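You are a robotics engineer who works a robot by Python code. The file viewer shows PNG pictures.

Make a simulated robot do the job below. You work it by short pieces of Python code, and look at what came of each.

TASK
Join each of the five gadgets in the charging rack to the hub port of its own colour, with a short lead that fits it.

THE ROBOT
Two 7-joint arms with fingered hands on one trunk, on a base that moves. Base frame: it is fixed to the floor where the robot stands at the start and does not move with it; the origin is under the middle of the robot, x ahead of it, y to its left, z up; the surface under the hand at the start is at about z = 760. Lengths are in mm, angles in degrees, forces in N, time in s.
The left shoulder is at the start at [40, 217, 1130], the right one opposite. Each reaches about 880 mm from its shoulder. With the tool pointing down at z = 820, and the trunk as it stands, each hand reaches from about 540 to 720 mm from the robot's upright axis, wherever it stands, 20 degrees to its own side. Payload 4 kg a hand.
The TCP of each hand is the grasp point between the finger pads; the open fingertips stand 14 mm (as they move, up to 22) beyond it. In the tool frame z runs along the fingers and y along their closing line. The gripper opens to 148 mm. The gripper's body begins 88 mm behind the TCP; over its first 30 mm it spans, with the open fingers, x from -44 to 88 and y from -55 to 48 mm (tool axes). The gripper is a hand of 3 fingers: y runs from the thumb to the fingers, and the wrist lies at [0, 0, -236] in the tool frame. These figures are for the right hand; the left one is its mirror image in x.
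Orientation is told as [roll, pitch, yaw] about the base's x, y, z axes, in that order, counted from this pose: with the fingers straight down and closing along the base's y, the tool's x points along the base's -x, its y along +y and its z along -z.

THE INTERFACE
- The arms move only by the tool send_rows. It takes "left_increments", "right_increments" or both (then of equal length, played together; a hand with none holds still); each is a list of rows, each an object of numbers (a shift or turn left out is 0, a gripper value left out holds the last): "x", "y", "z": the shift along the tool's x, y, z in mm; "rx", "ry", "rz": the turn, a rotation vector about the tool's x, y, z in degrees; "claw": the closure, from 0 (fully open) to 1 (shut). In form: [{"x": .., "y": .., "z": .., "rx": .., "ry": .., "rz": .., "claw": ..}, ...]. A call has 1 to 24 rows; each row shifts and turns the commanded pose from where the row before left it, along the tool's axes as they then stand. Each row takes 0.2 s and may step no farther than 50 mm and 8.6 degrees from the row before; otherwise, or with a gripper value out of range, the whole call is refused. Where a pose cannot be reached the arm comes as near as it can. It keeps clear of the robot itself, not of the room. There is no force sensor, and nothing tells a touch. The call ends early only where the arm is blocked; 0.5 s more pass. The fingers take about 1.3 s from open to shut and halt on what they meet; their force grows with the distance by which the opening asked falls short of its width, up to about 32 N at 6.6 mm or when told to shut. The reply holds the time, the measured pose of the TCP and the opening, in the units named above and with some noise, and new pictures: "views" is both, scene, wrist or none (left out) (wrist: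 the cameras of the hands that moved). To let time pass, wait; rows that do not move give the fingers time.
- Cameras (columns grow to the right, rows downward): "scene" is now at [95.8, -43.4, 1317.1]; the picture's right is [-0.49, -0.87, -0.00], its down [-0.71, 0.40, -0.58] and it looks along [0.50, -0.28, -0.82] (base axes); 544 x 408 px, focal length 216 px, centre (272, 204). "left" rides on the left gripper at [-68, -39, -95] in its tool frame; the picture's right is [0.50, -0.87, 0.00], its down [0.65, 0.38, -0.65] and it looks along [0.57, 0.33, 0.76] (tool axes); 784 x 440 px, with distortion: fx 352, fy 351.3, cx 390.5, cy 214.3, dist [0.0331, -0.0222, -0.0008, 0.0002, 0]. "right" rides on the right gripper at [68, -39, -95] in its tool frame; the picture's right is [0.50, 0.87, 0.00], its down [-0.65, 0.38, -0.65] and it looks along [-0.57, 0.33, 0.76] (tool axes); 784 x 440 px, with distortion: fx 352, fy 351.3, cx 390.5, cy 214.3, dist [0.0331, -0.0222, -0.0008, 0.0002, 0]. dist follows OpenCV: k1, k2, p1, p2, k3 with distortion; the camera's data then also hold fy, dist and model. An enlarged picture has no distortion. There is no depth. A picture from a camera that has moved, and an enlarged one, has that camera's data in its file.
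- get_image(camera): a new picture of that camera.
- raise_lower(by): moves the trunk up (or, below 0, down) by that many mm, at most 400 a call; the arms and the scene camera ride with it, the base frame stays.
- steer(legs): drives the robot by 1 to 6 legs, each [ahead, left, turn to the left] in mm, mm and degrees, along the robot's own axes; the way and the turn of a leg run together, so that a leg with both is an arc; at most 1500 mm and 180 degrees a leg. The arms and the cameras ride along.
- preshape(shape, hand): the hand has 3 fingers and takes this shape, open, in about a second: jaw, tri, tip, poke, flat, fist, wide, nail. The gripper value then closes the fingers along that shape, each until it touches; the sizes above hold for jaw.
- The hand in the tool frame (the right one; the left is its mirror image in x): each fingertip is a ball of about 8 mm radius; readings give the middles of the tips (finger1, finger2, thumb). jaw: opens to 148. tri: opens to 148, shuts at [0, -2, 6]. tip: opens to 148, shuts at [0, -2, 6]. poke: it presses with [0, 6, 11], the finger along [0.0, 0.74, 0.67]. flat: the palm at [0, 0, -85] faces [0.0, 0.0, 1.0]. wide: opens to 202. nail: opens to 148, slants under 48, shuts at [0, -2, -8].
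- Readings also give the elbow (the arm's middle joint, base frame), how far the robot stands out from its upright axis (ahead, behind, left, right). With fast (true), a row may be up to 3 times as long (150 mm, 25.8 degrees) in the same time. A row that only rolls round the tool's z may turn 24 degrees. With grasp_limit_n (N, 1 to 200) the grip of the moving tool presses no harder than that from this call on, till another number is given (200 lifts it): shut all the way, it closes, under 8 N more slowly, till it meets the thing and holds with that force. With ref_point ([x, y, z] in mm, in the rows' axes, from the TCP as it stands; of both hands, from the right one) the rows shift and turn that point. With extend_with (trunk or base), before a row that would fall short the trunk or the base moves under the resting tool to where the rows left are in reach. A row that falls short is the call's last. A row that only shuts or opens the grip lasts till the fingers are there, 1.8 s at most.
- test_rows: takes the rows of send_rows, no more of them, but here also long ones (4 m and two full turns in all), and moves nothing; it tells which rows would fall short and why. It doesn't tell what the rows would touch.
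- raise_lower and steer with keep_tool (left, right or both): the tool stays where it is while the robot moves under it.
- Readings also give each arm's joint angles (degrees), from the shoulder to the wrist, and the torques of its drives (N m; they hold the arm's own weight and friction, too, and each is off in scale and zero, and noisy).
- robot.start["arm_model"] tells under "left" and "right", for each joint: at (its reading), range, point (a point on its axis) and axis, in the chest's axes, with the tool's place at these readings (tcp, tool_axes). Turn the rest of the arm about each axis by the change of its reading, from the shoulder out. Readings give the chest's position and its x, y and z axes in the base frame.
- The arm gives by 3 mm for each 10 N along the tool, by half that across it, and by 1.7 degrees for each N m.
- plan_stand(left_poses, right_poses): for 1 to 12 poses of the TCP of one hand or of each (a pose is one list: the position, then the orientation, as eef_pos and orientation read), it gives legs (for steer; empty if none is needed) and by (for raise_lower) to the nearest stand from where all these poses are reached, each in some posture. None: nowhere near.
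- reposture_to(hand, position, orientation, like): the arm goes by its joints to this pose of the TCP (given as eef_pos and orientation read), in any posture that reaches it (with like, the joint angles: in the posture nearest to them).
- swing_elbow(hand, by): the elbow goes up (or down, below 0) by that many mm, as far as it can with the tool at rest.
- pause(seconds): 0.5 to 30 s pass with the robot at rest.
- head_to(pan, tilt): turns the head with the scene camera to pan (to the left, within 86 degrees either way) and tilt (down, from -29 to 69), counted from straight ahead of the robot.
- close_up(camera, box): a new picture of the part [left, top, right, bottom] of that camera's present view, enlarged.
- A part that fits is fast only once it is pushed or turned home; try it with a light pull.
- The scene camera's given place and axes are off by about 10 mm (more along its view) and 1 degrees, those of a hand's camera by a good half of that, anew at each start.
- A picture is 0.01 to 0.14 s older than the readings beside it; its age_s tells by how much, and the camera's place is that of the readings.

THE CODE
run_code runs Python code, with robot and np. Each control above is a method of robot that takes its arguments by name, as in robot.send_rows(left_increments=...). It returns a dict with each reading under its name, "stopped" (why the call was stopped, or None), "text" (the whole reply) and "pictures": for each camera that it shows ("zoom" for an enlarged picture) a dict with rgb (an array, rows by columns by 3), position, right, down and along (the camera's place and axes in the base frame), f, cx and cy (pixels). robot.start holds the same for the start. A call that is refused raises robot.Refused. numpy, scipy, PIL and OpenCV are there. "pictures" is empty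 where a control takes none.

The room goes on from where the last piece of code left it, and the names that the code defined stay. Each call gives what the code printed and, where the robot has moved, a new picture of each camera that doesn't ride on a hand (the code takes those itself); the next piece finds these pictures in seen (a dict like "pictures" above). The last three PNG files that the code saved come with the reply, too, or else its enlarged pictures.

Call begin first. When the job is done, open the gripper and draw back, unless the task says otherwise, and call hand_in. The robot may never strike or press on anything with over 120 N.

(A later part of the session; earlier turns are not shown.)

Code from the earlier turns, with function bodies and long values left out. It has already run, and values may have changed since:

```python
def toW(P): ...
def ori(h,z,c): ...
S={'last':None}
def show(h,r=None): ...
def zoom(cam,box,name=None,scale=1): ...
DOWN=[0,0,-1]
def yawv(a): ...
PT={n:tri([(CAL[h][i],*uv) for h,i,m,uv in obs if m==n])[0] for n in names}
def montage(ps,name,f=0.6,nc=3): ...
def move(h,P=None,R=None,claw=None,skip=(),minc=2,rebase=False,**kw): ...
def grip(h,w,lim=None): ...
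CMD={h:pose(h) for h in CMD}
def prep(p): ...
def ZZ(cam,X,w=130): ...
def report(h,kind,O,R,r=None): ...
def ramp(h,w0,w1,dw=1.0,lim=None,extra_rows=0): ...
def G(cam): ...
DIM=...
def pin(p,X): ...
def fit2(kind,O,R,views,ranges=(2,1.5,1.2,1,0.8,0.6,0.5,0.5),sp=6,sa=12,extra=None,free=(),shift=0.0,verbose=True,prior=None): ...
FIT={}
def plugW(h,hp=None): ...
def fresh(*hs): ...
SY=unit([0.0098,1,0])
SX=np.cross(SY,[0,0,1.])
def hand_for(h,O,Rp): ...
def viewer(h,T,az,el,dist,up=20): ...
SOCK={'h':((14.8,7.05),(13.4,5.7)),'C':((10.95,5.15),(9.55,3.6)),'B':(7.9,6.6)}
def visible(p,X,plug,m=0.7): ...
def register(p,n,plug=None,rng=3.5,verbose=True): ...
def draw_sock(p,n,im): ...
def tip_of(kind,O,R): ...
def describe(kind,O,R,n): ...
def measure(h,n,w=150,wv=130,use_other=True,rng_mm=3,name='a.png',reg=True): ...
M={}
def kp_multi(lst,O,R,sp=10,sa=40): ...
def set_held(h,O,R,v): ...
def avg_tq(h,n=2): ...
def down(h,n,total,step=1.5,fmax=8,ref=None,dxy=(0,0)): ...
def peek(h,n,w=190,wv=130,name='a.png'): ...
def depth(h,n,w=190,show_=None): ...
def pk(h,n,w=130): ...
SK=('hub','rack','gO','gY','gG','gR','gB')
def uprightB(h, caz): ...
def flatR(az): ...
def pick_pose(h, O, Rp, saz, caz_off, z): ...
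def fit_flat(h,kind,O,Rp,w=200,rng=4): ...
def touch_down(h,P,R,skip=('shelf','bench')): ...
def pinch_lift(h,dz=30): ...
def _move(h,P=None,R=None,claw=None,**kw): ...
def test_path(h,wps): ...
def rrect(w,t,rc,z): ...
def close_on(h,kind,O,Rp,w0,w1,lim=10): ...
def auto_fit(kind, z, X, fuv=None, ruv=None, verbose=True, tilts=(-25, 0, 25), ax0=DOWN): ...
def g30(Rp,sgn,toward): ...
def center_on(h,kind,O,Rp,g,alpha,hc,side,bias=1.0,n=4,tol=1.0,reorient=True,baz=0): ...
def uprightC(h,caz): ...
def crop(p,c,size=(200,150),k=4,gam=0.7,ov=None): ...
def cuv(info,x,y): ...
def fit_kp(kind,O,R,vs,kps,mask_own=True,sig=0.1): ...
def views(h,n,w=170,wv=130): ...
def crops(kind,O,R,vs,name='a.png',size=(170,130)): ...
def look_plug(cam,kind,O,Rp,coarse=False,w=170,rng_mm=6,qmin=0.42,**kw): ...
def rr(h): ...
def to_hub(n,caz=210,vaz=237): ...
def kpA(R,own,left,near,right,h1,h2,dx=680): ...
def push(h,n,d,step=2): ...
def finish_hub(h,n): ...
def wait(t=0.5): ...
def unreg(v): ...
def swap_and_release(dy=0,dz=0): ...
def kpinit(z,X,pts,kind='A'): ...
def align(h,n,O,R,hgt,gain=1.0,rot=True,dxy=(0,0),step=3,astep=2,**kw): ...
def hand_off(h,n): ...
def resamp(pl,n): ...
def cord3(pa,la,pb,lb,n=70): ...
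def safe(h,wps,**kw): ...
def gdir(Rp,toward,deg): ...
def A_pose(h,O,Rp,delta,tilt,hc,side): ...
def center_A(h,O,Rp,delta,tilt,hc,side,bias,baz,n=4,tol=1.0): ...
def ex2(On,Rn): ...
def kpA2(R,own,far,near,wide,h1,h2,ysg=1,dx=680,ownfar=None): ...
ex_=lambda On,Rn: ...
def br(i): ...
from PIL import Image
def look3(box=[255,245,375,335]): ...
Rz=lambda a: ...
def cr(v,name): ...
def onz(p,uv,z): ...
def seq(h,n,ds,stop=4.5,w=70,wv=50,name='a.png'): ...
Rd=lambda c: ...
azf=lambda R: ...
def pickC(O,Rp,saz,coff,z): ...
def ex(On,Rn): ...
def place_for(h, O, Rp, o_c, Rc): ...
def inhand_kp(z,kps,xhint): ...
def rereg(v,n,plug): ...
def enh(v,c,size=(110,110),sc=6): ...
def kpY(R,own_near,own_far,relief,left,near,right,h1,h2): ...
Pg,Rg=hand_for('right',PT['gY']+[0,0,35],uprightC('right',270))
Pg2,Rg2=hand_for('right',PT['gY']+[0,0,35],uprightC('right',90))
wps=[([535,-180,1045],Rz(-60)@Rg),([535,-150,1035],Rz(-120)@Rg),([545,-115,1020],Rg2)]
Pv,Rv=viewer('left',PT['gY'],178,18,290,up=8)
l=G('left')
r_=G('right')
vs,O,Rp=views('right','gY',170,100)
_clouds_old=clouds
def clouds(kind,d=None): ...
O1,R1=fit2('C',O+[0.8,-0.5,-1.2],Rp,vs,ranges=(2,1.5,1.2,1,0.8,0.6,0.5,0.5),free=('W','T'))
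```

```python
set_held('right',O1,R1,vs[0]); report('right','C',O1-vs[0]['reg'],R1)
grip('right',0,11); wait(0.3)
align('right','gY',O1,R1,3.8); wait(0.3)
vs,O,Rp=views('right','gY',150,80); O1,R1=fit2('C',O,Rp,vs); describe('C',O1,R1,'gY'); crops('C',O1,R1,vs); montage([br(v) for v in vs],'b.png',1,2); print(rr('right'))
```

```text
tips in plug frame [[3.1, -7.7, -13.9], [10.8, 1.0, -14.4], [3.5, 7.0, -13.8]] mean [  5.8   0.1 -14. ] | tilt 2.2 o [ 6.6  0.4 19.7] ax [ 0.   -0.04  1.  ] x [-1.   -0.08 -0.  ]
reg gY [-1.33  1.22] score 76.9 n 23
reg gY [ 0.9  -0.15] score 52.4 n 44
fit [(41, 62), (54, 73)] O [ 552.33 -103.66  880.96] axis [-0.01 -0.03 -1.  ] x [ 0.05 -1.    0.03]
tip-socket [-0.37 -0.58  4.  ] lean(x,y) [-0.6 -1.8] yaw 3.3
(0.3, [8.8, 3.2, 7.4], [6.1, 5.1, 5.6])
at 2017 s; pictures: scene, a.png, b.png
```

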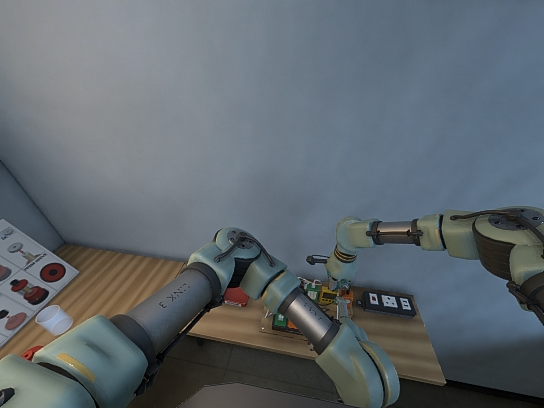

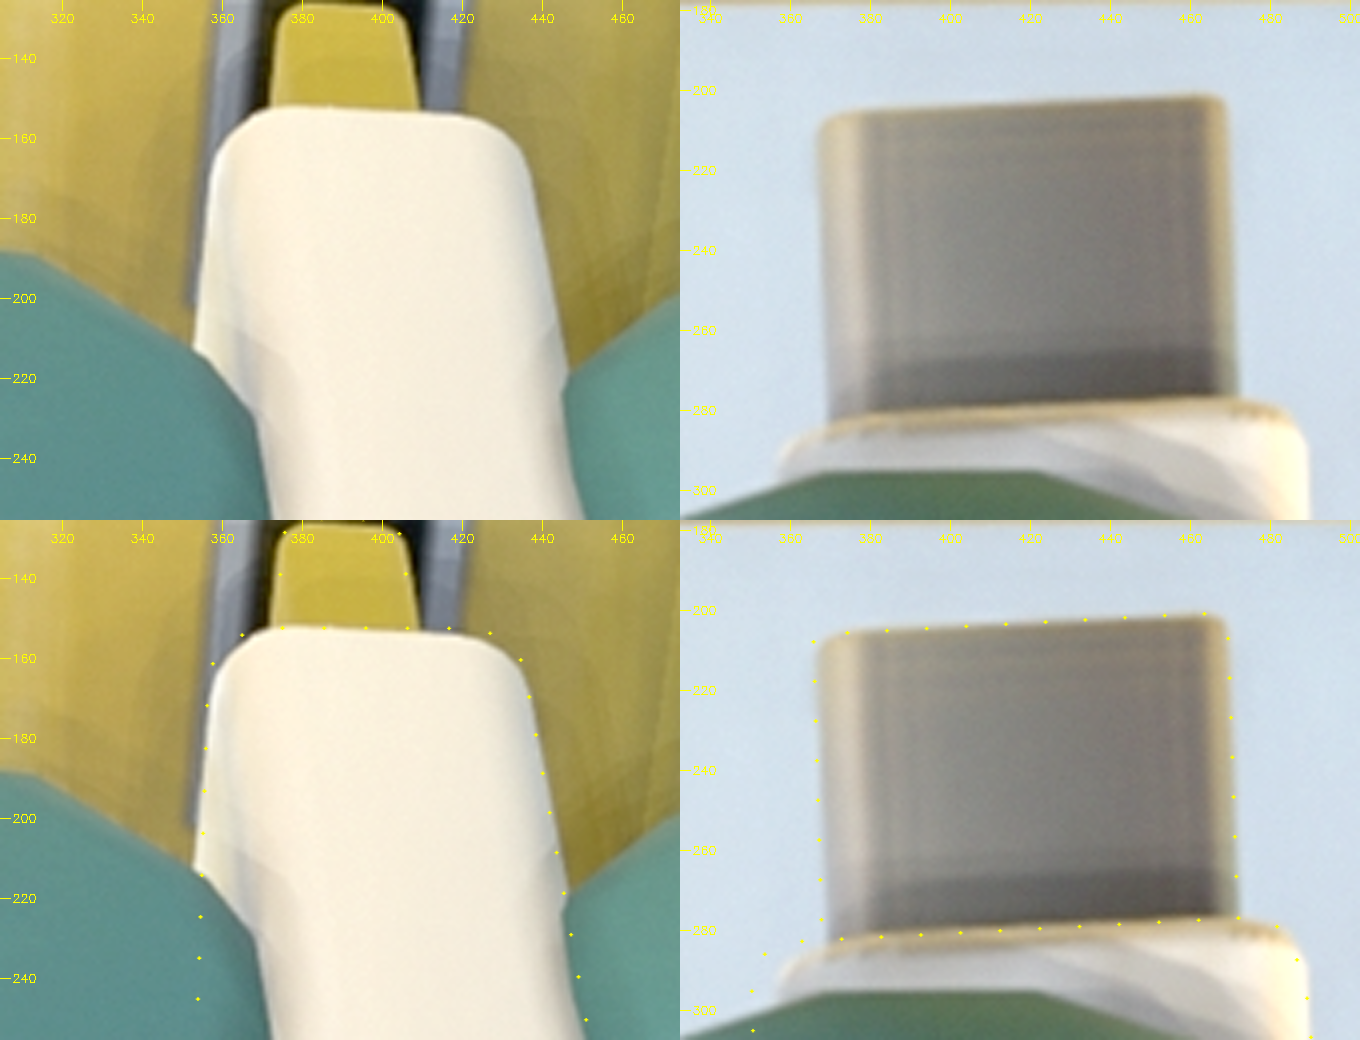

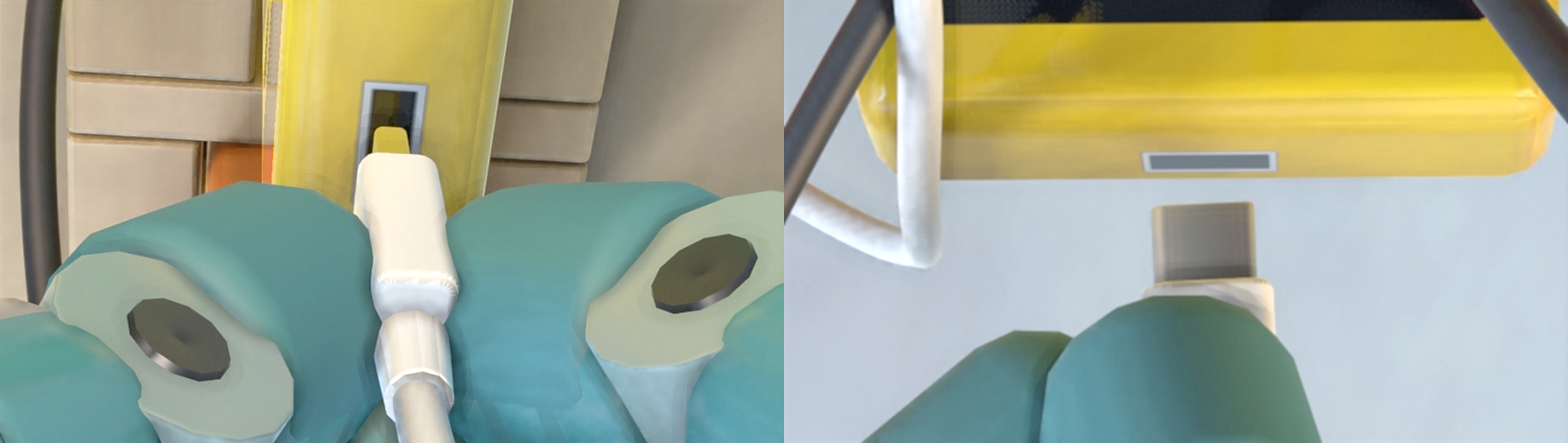

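```python
set_held('right',O1,R1,vs[0]); align('right','gY',O1,R1,2.2,gain=0.7); wait(0.3)
vs,O,Rp=views('right','gY',150,80); O1,R1=fit2('C',O,Rp,vs); describe('C',O1,R1,'gY'); montage([br(v) for v in vs],'b.png',1,2); print(rr('right'))
```

```text
reg gY [-3.62 -3.62] score 0.0 n 0
reg gY [ 0.92 -0.13] score 54.3 n 31
fit [(32, 51), (13, 22)] O [ 555.53 -102.42  884.6 ] axis [ 0.   -0.01 -1.  ] x [-0.01 -1.    0.01]
tip-socket [2.93 0.77 7.64] lean(x,y) [ 0.2 -0.9] yaw -0.1
(0.3, [8.8, 3.2, 7.4], [6.1, 5.1, 5.6])
at 2020 s; pictures: scene, b.png
```

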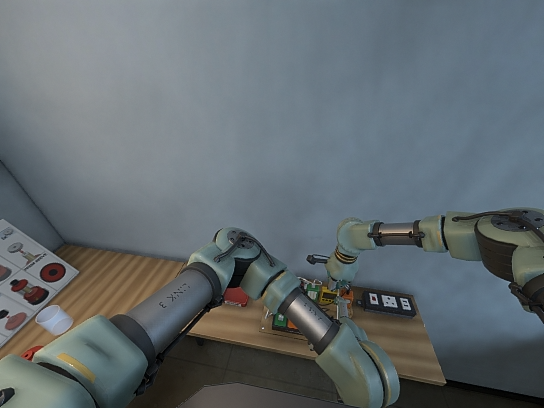

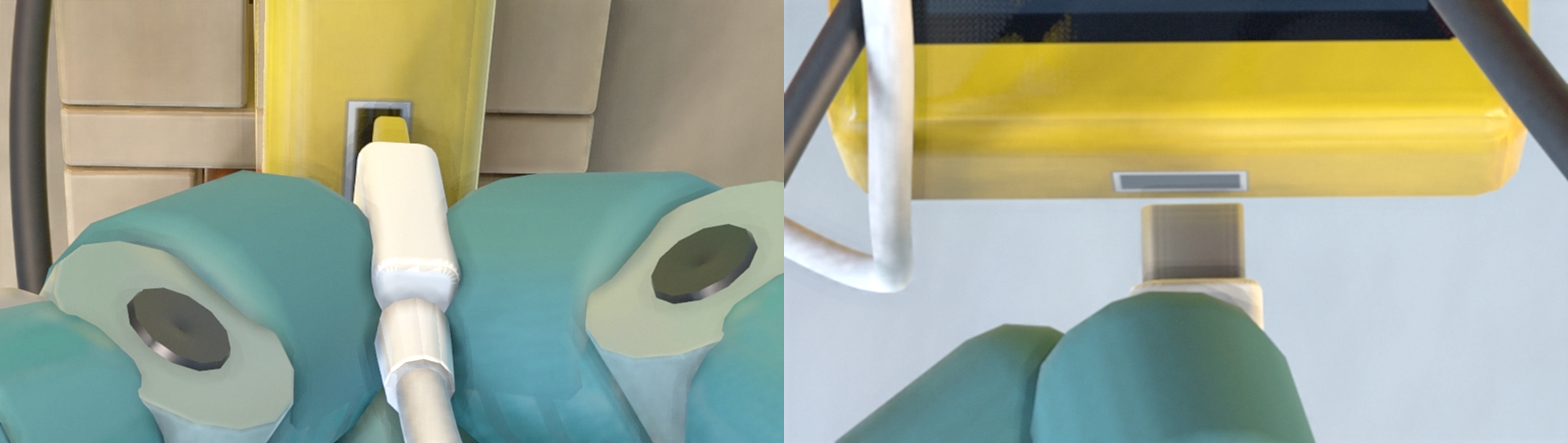

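```python
def reg_manual(v,n,cs,sy):
    q=dict(v); q['position']=v['position']-v['reg']; (a0,b0),_=SOCK['C']
    Pc=np.array([PT[n]+SY*sy*a0/2+SX*s_*b0/2 for s_ in (-1,1)]); uv=pin(q,Pc); b=np.mean(cs,0)-uv.mean(0)
    ppm=q['f']/((PT[n]-q['position'])@q['along']); dv=-(q['right']*b[0]+q['down']*b[1])/ppm; q['position']=q['position']+dv; q['reg']=dv; print('manual reg',(b/ppm).round(2),uv.round()); return q
vs[0]=reg_manual(vs[0],'gY',[(346,100),(412.5,101)],1)
O,Rp=plugW('right'); O1,R1=fit2('C',O+vs[0]['reg'],Rp,vs); describe('C',O1,R1,'gY'); crops('C',O1,R1,vs)
```

```text
manual reg [-1.2  -0.84] [[362. 110.]
 [427. 112.]]
fit [(44, 52), (54, 64)] O [ 553.36 -102.23  878.96] axis [-0.01 -0.02 -1.  ] x [-0.04 -1.    0.02]
tip-socket [0.68 0.92 2.01] lean(x,y) [-0.4 -1.2] yaw -1.6
at 2020 s; pictures: a.png
```

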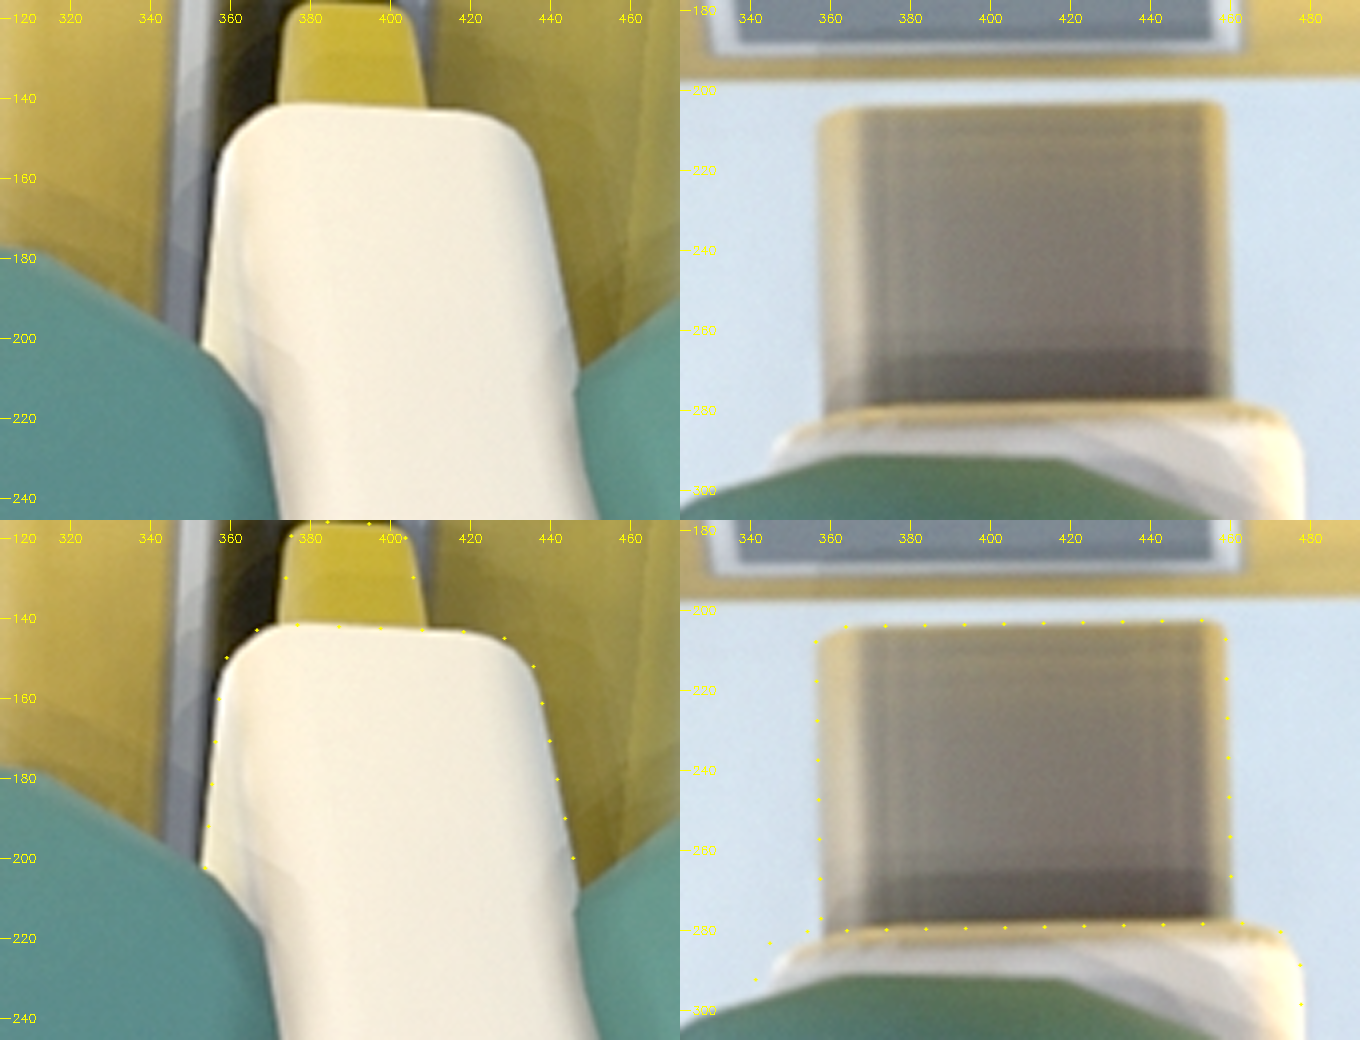

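```python
set_held('right',O1,R1,vs[0])
move('right',CMD['right'][0]+[-0.68,-0.9,-0.7],skip=SK); wait(0.4)
M['ref']=avg_tq('right')
F=seq('right','gY',[0],w=60,wv=40)
```

```text
at 2022 s; pictures: scene, a.png
```

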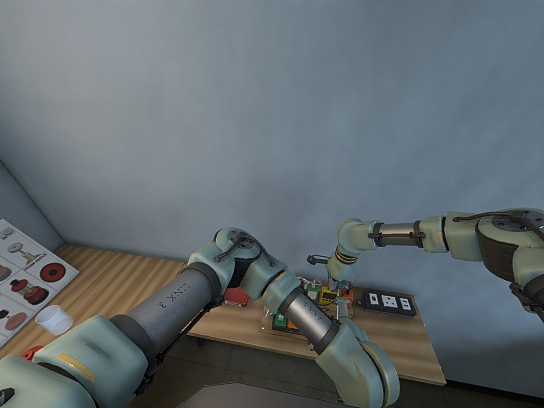

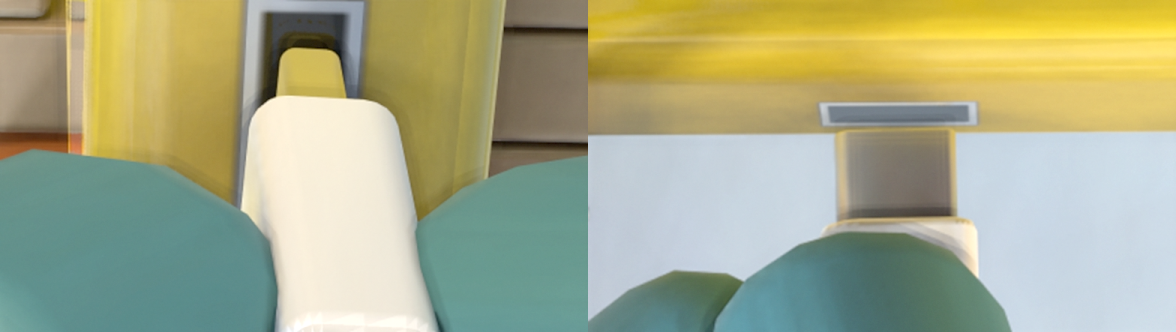

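```python
F=seq('right','gY',[1.8,1.8,1.8],stop=5,w=80,wv=50)
```

```text
push 1.8 F [0.  0.1 1.5] (0.3, [8.8, 3.2, 7.4], [6.1, 5.1, 5.6])
push 1.8 F [-0.4 -0.3  3.6] (0.3, [8.7, 2.4, 6.9], [5.6, 3.6, 6.4])
push 1.8 F [-0.6 -0.4  5.5] (0.3, [8.7, 2.4, 6.9], [5.6, 3.6, 6.4])
at 2025 s; pictures: scene, a.png
```

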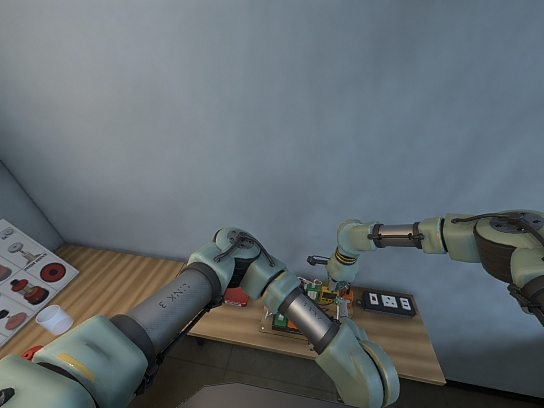

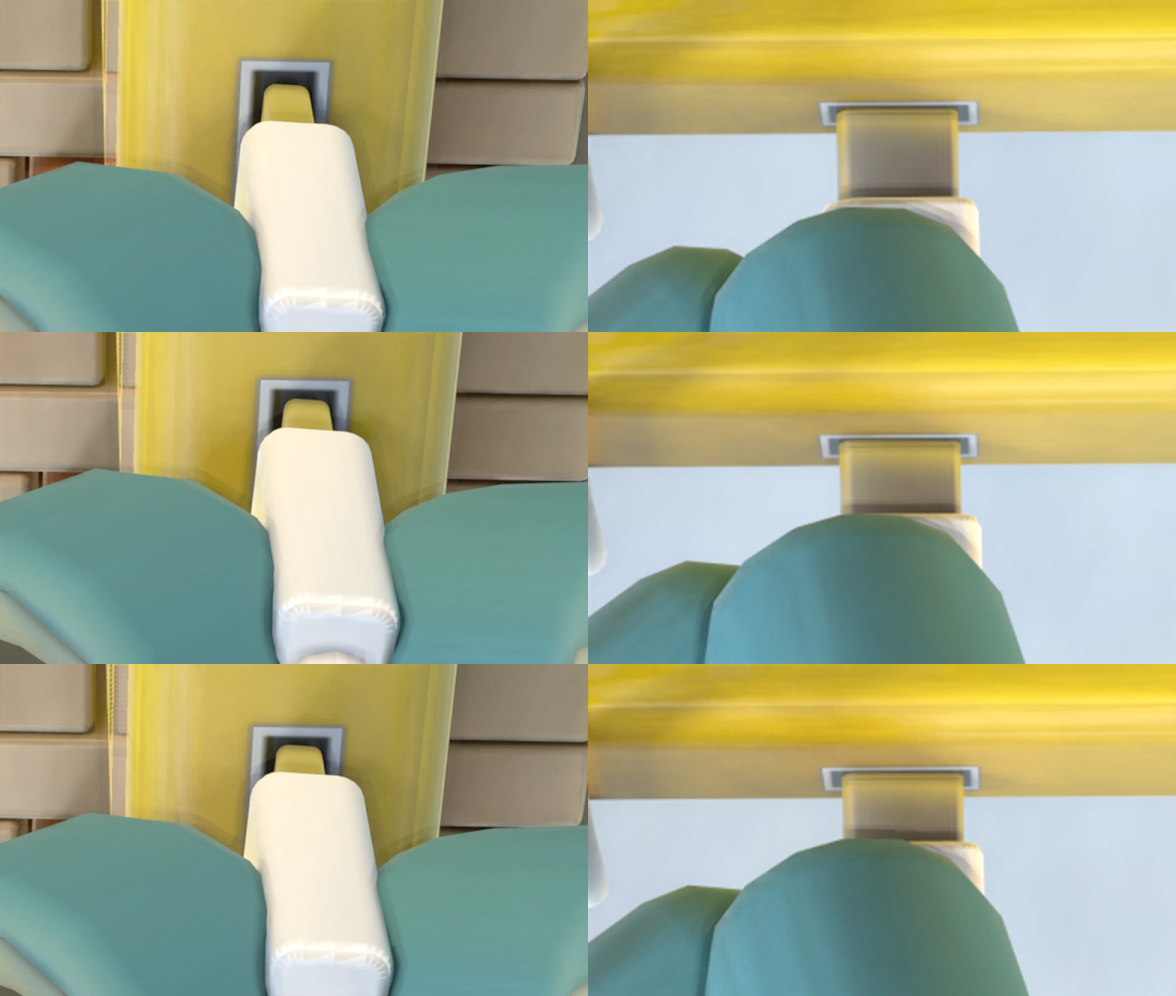

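```python
grip('right',0,13)
F=seq('right','gY',[3,3,2.5],stop=13.5,w=100,wv=60)
```

```text
push 3 F [-0.8 -1.1  8.6] (0.3, [8.7, 2.6, 7.1], [5.6, 3.9, 5.1])
push 3 F [-1.1 -1.5 12. ] (0.3, [8.7, 2.6, 7.1], [5.6, 3.9, 5.1])
push 2.5 F [-1.  -0.9  9.5] (0.3, [8.7, 2.6, 7.1], [5.6, 3.9, 5.1])
at 2029 s; pictures: scene, a.png
```

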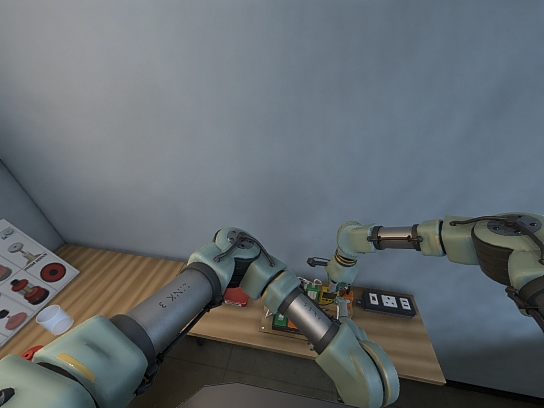

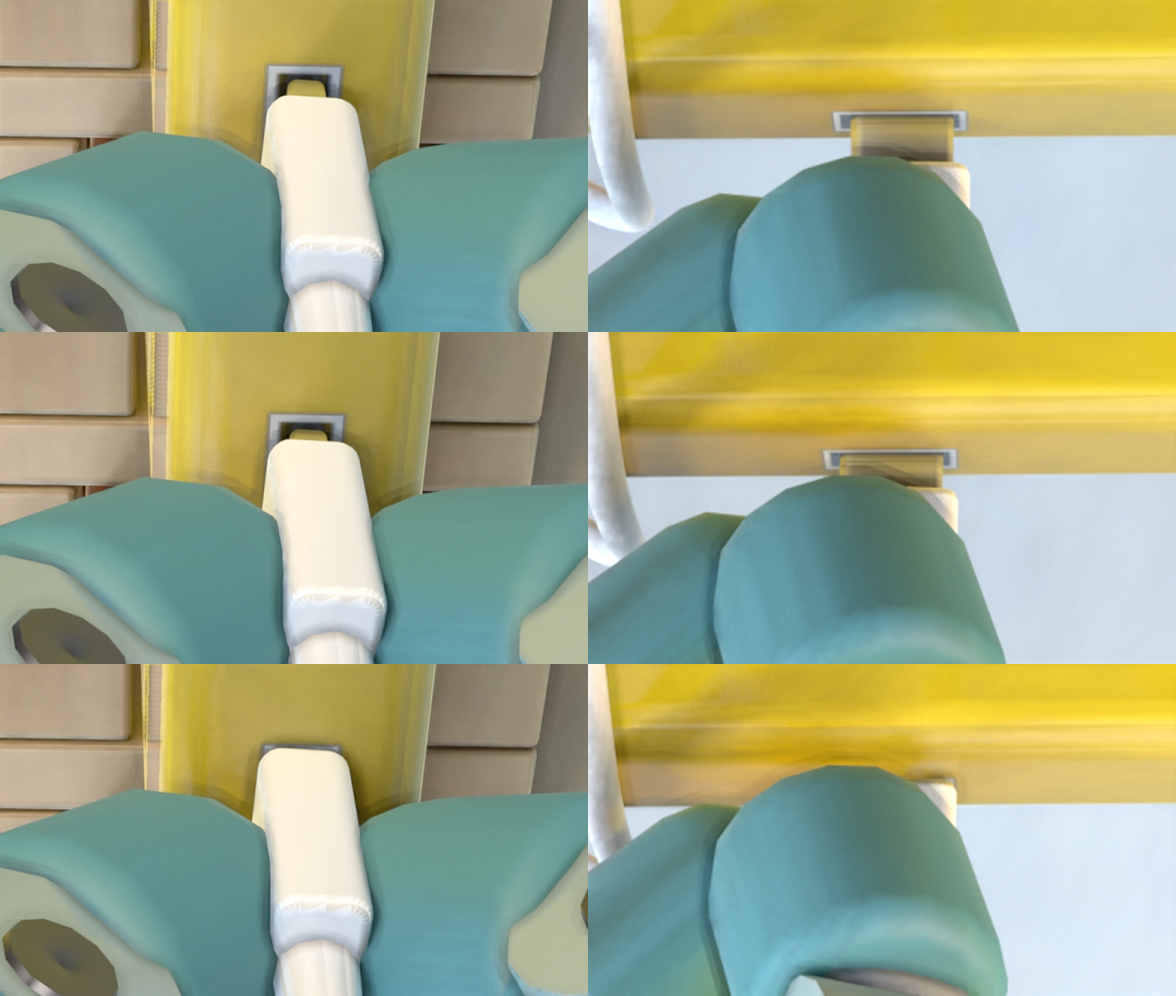

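```python
F=push('right','gY',1.0)
F=push('right','gY',-5.5)
ramp('right',2,26,2,lim=13)
move('right',CMD['right'][0]+[0,0,25],step=4,skip=SK)
ramp('right',26,38,3)
a=ZZ('left',PT['gY']+[0,0,25],200)
move('right',CMD['right'][0]+[0,0,85],step=8,skip=SK)
b=ZZ('left',PT['gY']+[0,0,5],60); montage([br(a)[::-1,::-1],br(b)[::-1,::-1]],'a.png',1,2)
l=G('left'); r_=G('right'); montage([br(l)[::-1,::-1],br(r_)],'c.png',1,2)
```

```text
push 1.0 F [-1.1 -1.  10.7] (0.3, [8.7, 2.6, 7.1], [5.6, 3.9, 5.1])
push -5.5 F [-0.2  0.   1.3] (0.3, [9.4, 2.6, 7.1], [5.6, 3.9, 5.1])
at 2041 s; pictures: scene, a.png, c.png
```

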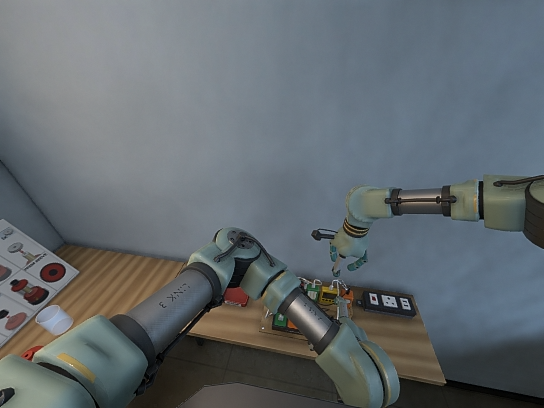

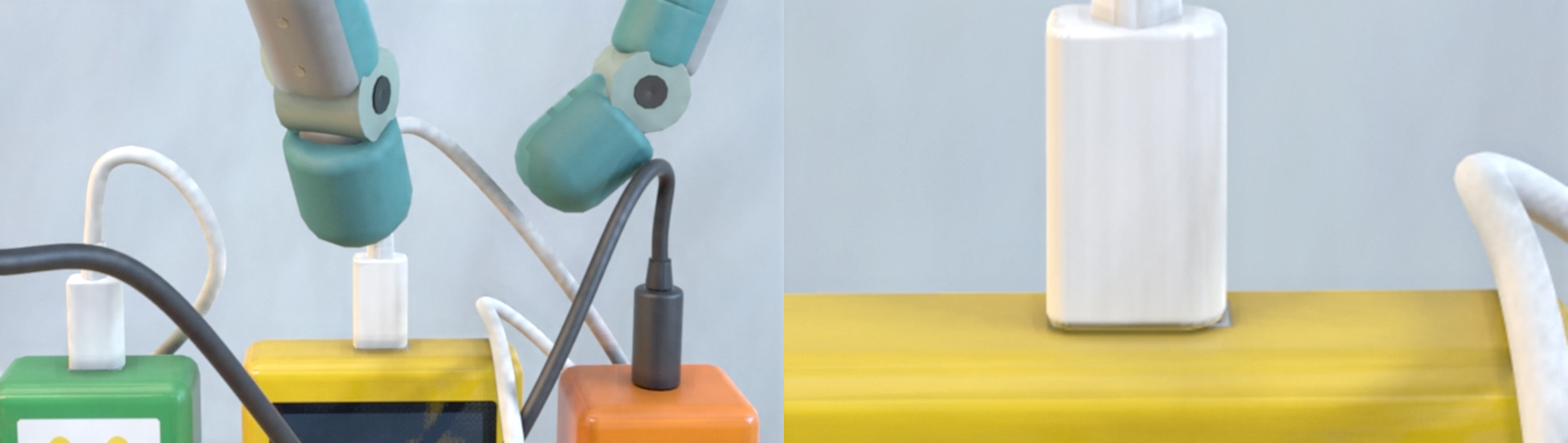

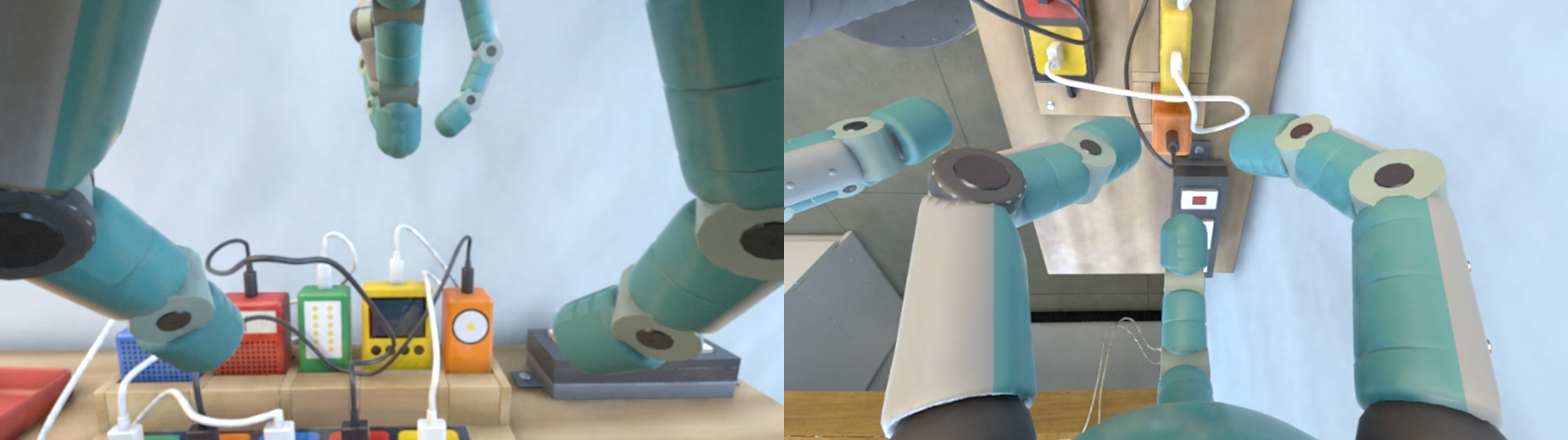

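```python
Rr_=lambda c:ori('right',DOWN,yawv(c))
safe('right',[([530,-160,1050],Rr_(130)),([490,-260,1050],Rr_(200)),([450,-330,1040],Rr_(240))],step=20,astep=7); grip('right',120,200)
Pv,Rv=viewer('left',[553,-20,862],172,17,340,up=8); print(Pv)
safe('left',[(Pv,Rv)],step=15,astep=5); grip('left',140,200); wait(0.5)
l=G('left'); Image.fromarray(br(l)[::-1,::-1]).save('b.png')
ims=[br(ZZ('left',PT[n]+[0,0,7],55))[::-1,::-1] for n in ('gB','gR','gG','gY','gO')]; montage(ims,'a.png',0.66,3)
```

```text
[350.95   8.4  939.3 ]
at 2052 s; pictures: scene, b.png, a.png
```

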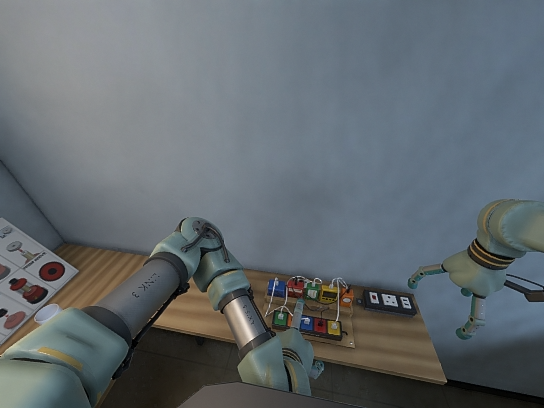

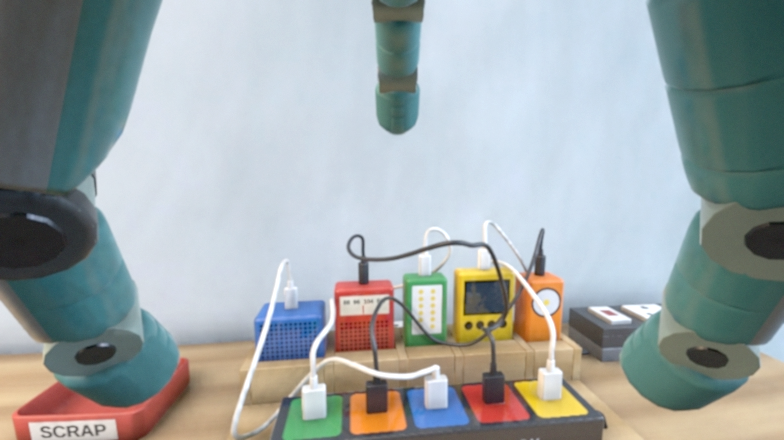

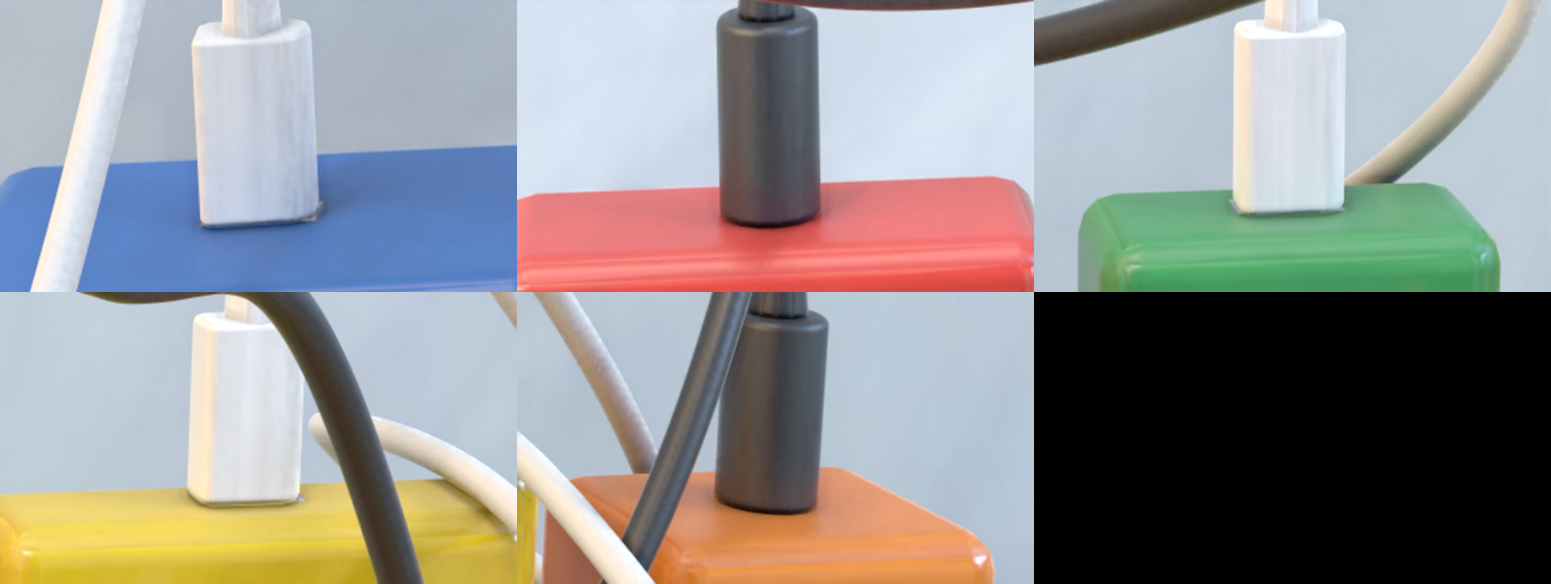

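```python
ims=[br(ZZ('left',PT[n]+[0,0,7],60))[::-1,::-1] for n in ('hG','hO','hB','hR','hY')]
Pv,Rv=viewer('right',[462,-40,800],228,14,350,up=8); print(Pv)
t=test_path('right',[(Pv+[30,-30,90],Rv),(Pv,Rv)]); print(t)
montage(ims,'a.png',0.66,3)
z=ZZ('left',[500,-30,850],420); Image.fromarray(br(z)[::-1,::-1]).resize((1568,886)).save('b.png')
```

```text
[ 316.46 -201.64  868.94]
every row is in reach
at 2052 s; pictures: scene, a.png, b.png
```

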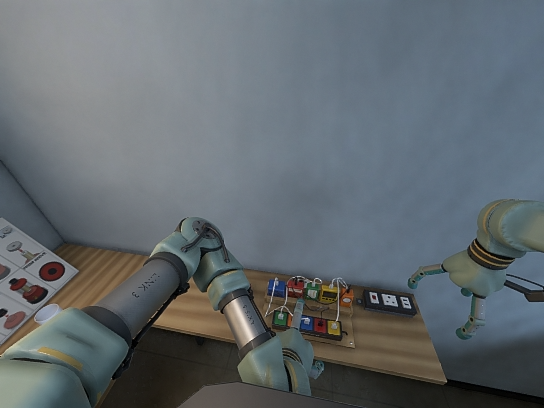

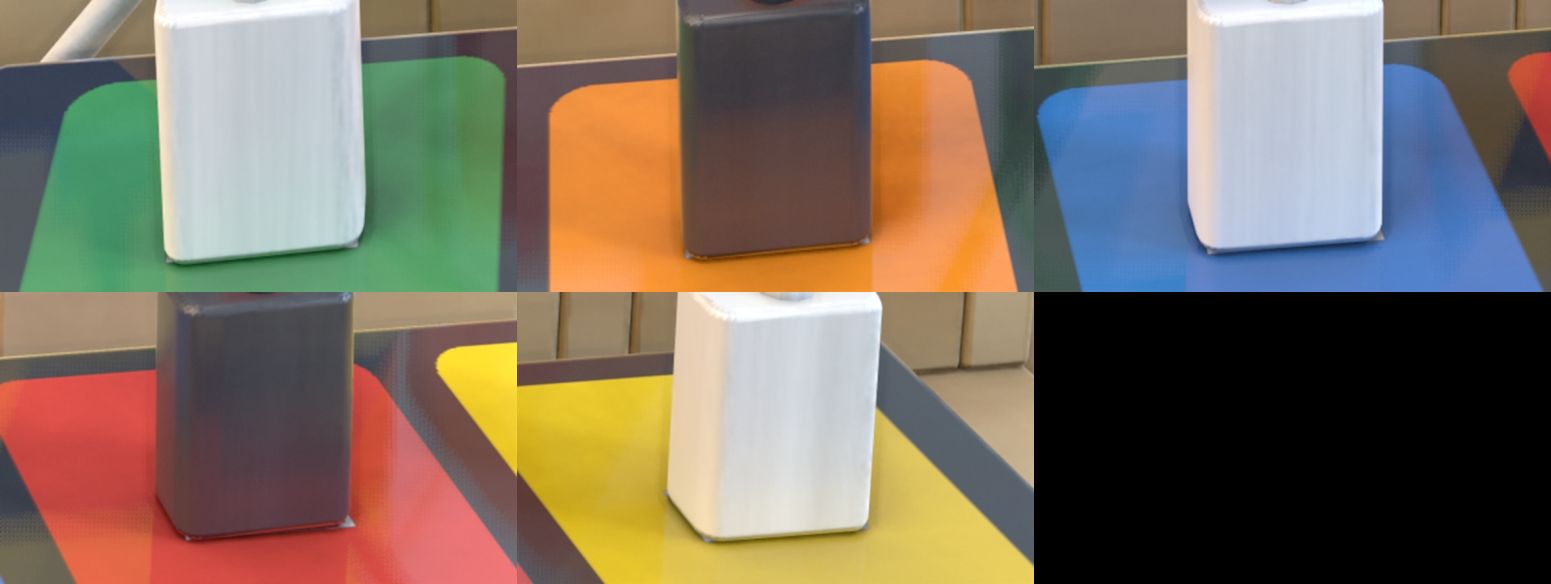

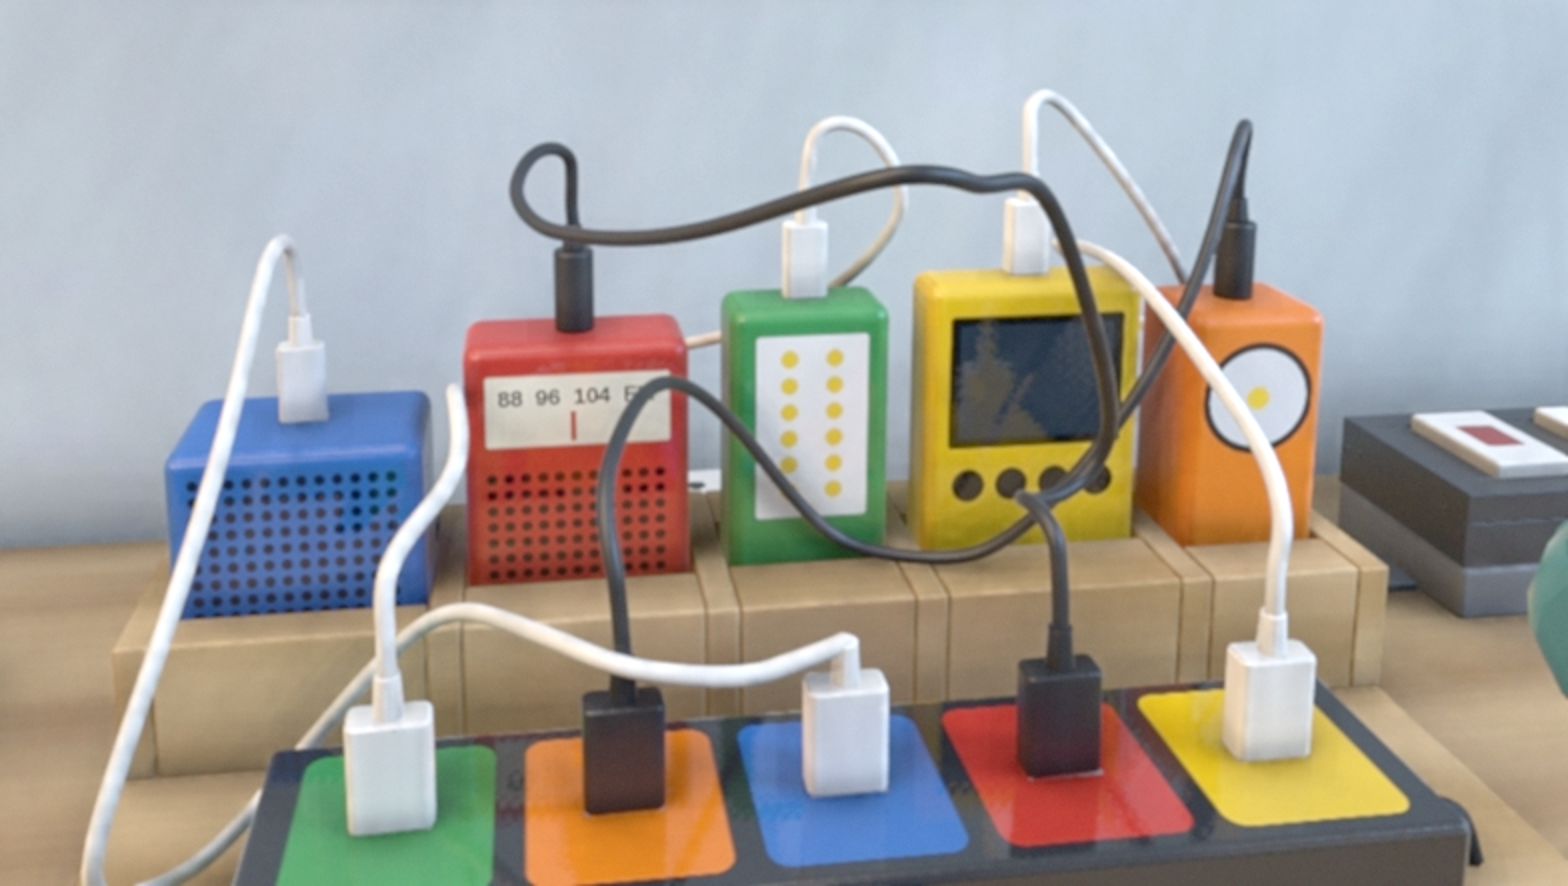

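```python
Rl0=CMD['left'][1]
wps=[([350,60,1020],Rl0),([390,200,1050],ori('left',[0.35,-0.15,-0.92],yawv(165))),([420,300,1050],Rd(160))]
safe('left',wps,step=25,astep=7)
Pv,Rv=viewer('right',[462,-35,800],222,11,340,up=6); print(Pv); grip('right',140,200)
safe('right',[(Pv+[50,-70,120],Rv),(Pv,Rv)],step=20,astep=6); wait(0.5)
ims=[br(ZZ('right',PT[n]+[0,0,5],42))[::-1,::-1] for n in ('hG','hO','hB','hR','hY')]; montage(ims,'a.png',0.66,3)
Image.fromarray(br(G('right'))[::-1,::-1]).save('b.png')
```

```text
Traceback (most recent call last):
  File "code347", line 3, in <module>
    safe('left',wps,step=25,astep=7)
    ~~~~^^^^^^^^^^^^^^^^^^^^^^^^^^^^
  File "code201", line 3, in safe
    if 'every row' not in t: raise RuntimeError(t)
                             ^^^^^^^^^^^^^^^^^^^^^
RuntimeError: left hand would fall short: row 2, 3, 4, 5, 6 (row 2: joint 4 at its end (1 is at the shoulder); short by 49.0 mm and 0.0 degrees; another posture of the arm reaches the last pose; with extend_with the robot looks for a place from which the rows are in reach)
at 2052 s; pictures: scene
```

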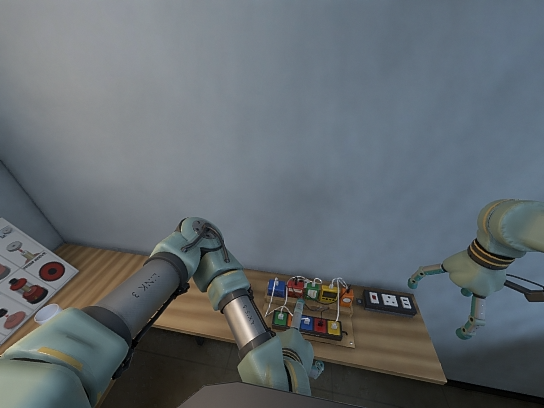

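```python
grip('left',80,200)
wps=[([372,5,1000],ori('left',[0.35,-0.05,-0.93],yawv(172))),([410,60,1050],Rd(170)),([430,200,1050],Rd(165)),([440,320,1040],Rd(160))]
print(test_path('left',wps))
safe('left',wps,step=20,astep=6)
Pv,Rv=viewer('right',[462,-35,800],226,12,340,up=6); print(Pv); grip('right',130,200)
print(test_path('right',[(Pv+[50,-70,120],Rv),(Pv,Rv)]))
safe('right',[(Pv+[50,-70,120],Rv),(Pv,Rv)],step=20,astep=6); wait(0.5)
ims=[br(ZZ('right',PT[n]+[0,0,5],42))[::-1,::-1] for n in ('hG','hO','hB','hR','hY')]; montage(ims,'a.png',0.66,3)
Image.fromarray(br(G('right'))[::-1,::-1]).save('b.png')
```

```text
every row is in reach
[ 315.79 -186.4   854.95]
every row is in reach
at 2068 s; pictures: scene, a.png, b.png
```

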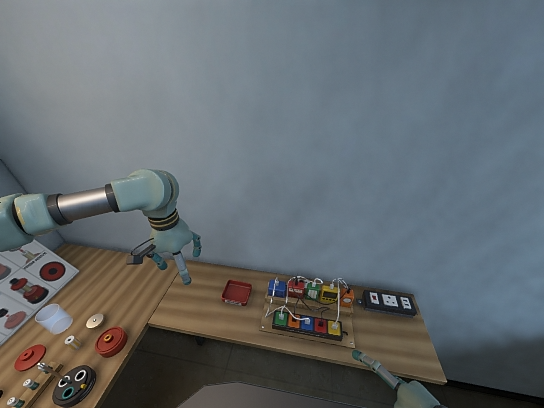

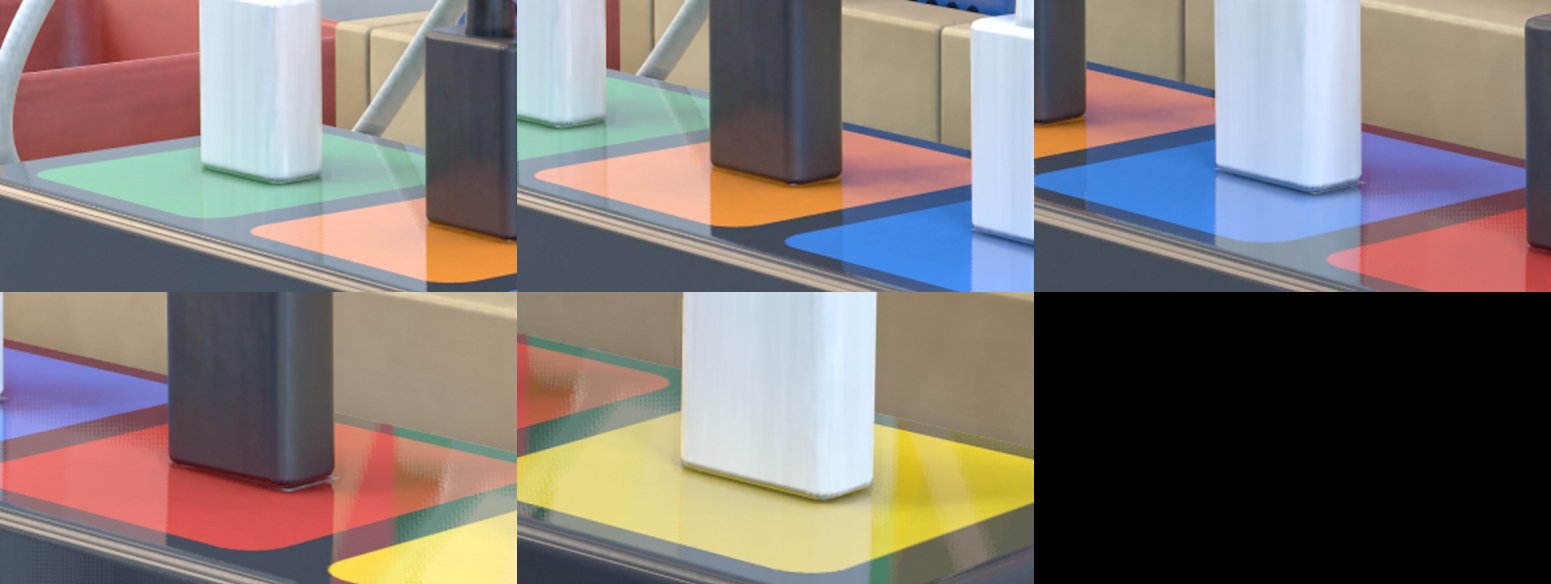

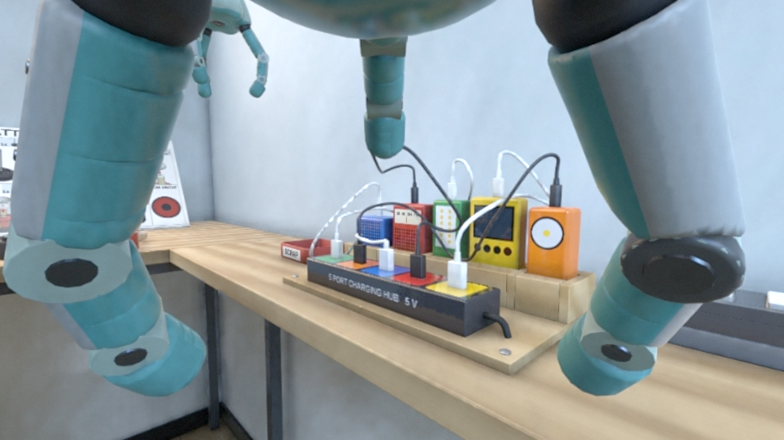

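```python
safe('right',[(Pv+[40,-70,110],Rv),([400,-340,1040],Rr_(235))],step=20,astep=6)
grip('right',148,200); grip('left',148,200)
robot.pause(seconds=5); fresh(); show('left'); show('right')
z=zoom('scene',[205,250,425,385]); Image.fromarray(br(z)).resize((1320,int(1320*z['rgb'].shape[0]/z['rgb'].shape[1]))).save('a.png')
z=zoom('scene',[255,268,365,350]); Image.fromarray(br(z)).resize((1088,int(1088*z['rgb'].shape[0]/z['rgb'].shape[1]))).save('b.png')
Image.fromarray(robot.start['pictures']['scene']['rgb']).resize((1088,816)).save('c.png')
```

```text
left P [ 441.2  320.8 1039.5] z [ 0.   -0.01 -1.  ] c [-0.94  0.34 -0.  ] w 147.5 q [  84   60  -87  113  121 -107    6] stop None
right P [ 399.4 -341.4 1039.4] z [ 0.  0. -1.] c [-0.57 -0.82 -0.01] w 147.8 q [  88   68  -94  120  119 -103  -31] stop None
at 2079 s; pictures: scene, a.png, b.png, c.png
```

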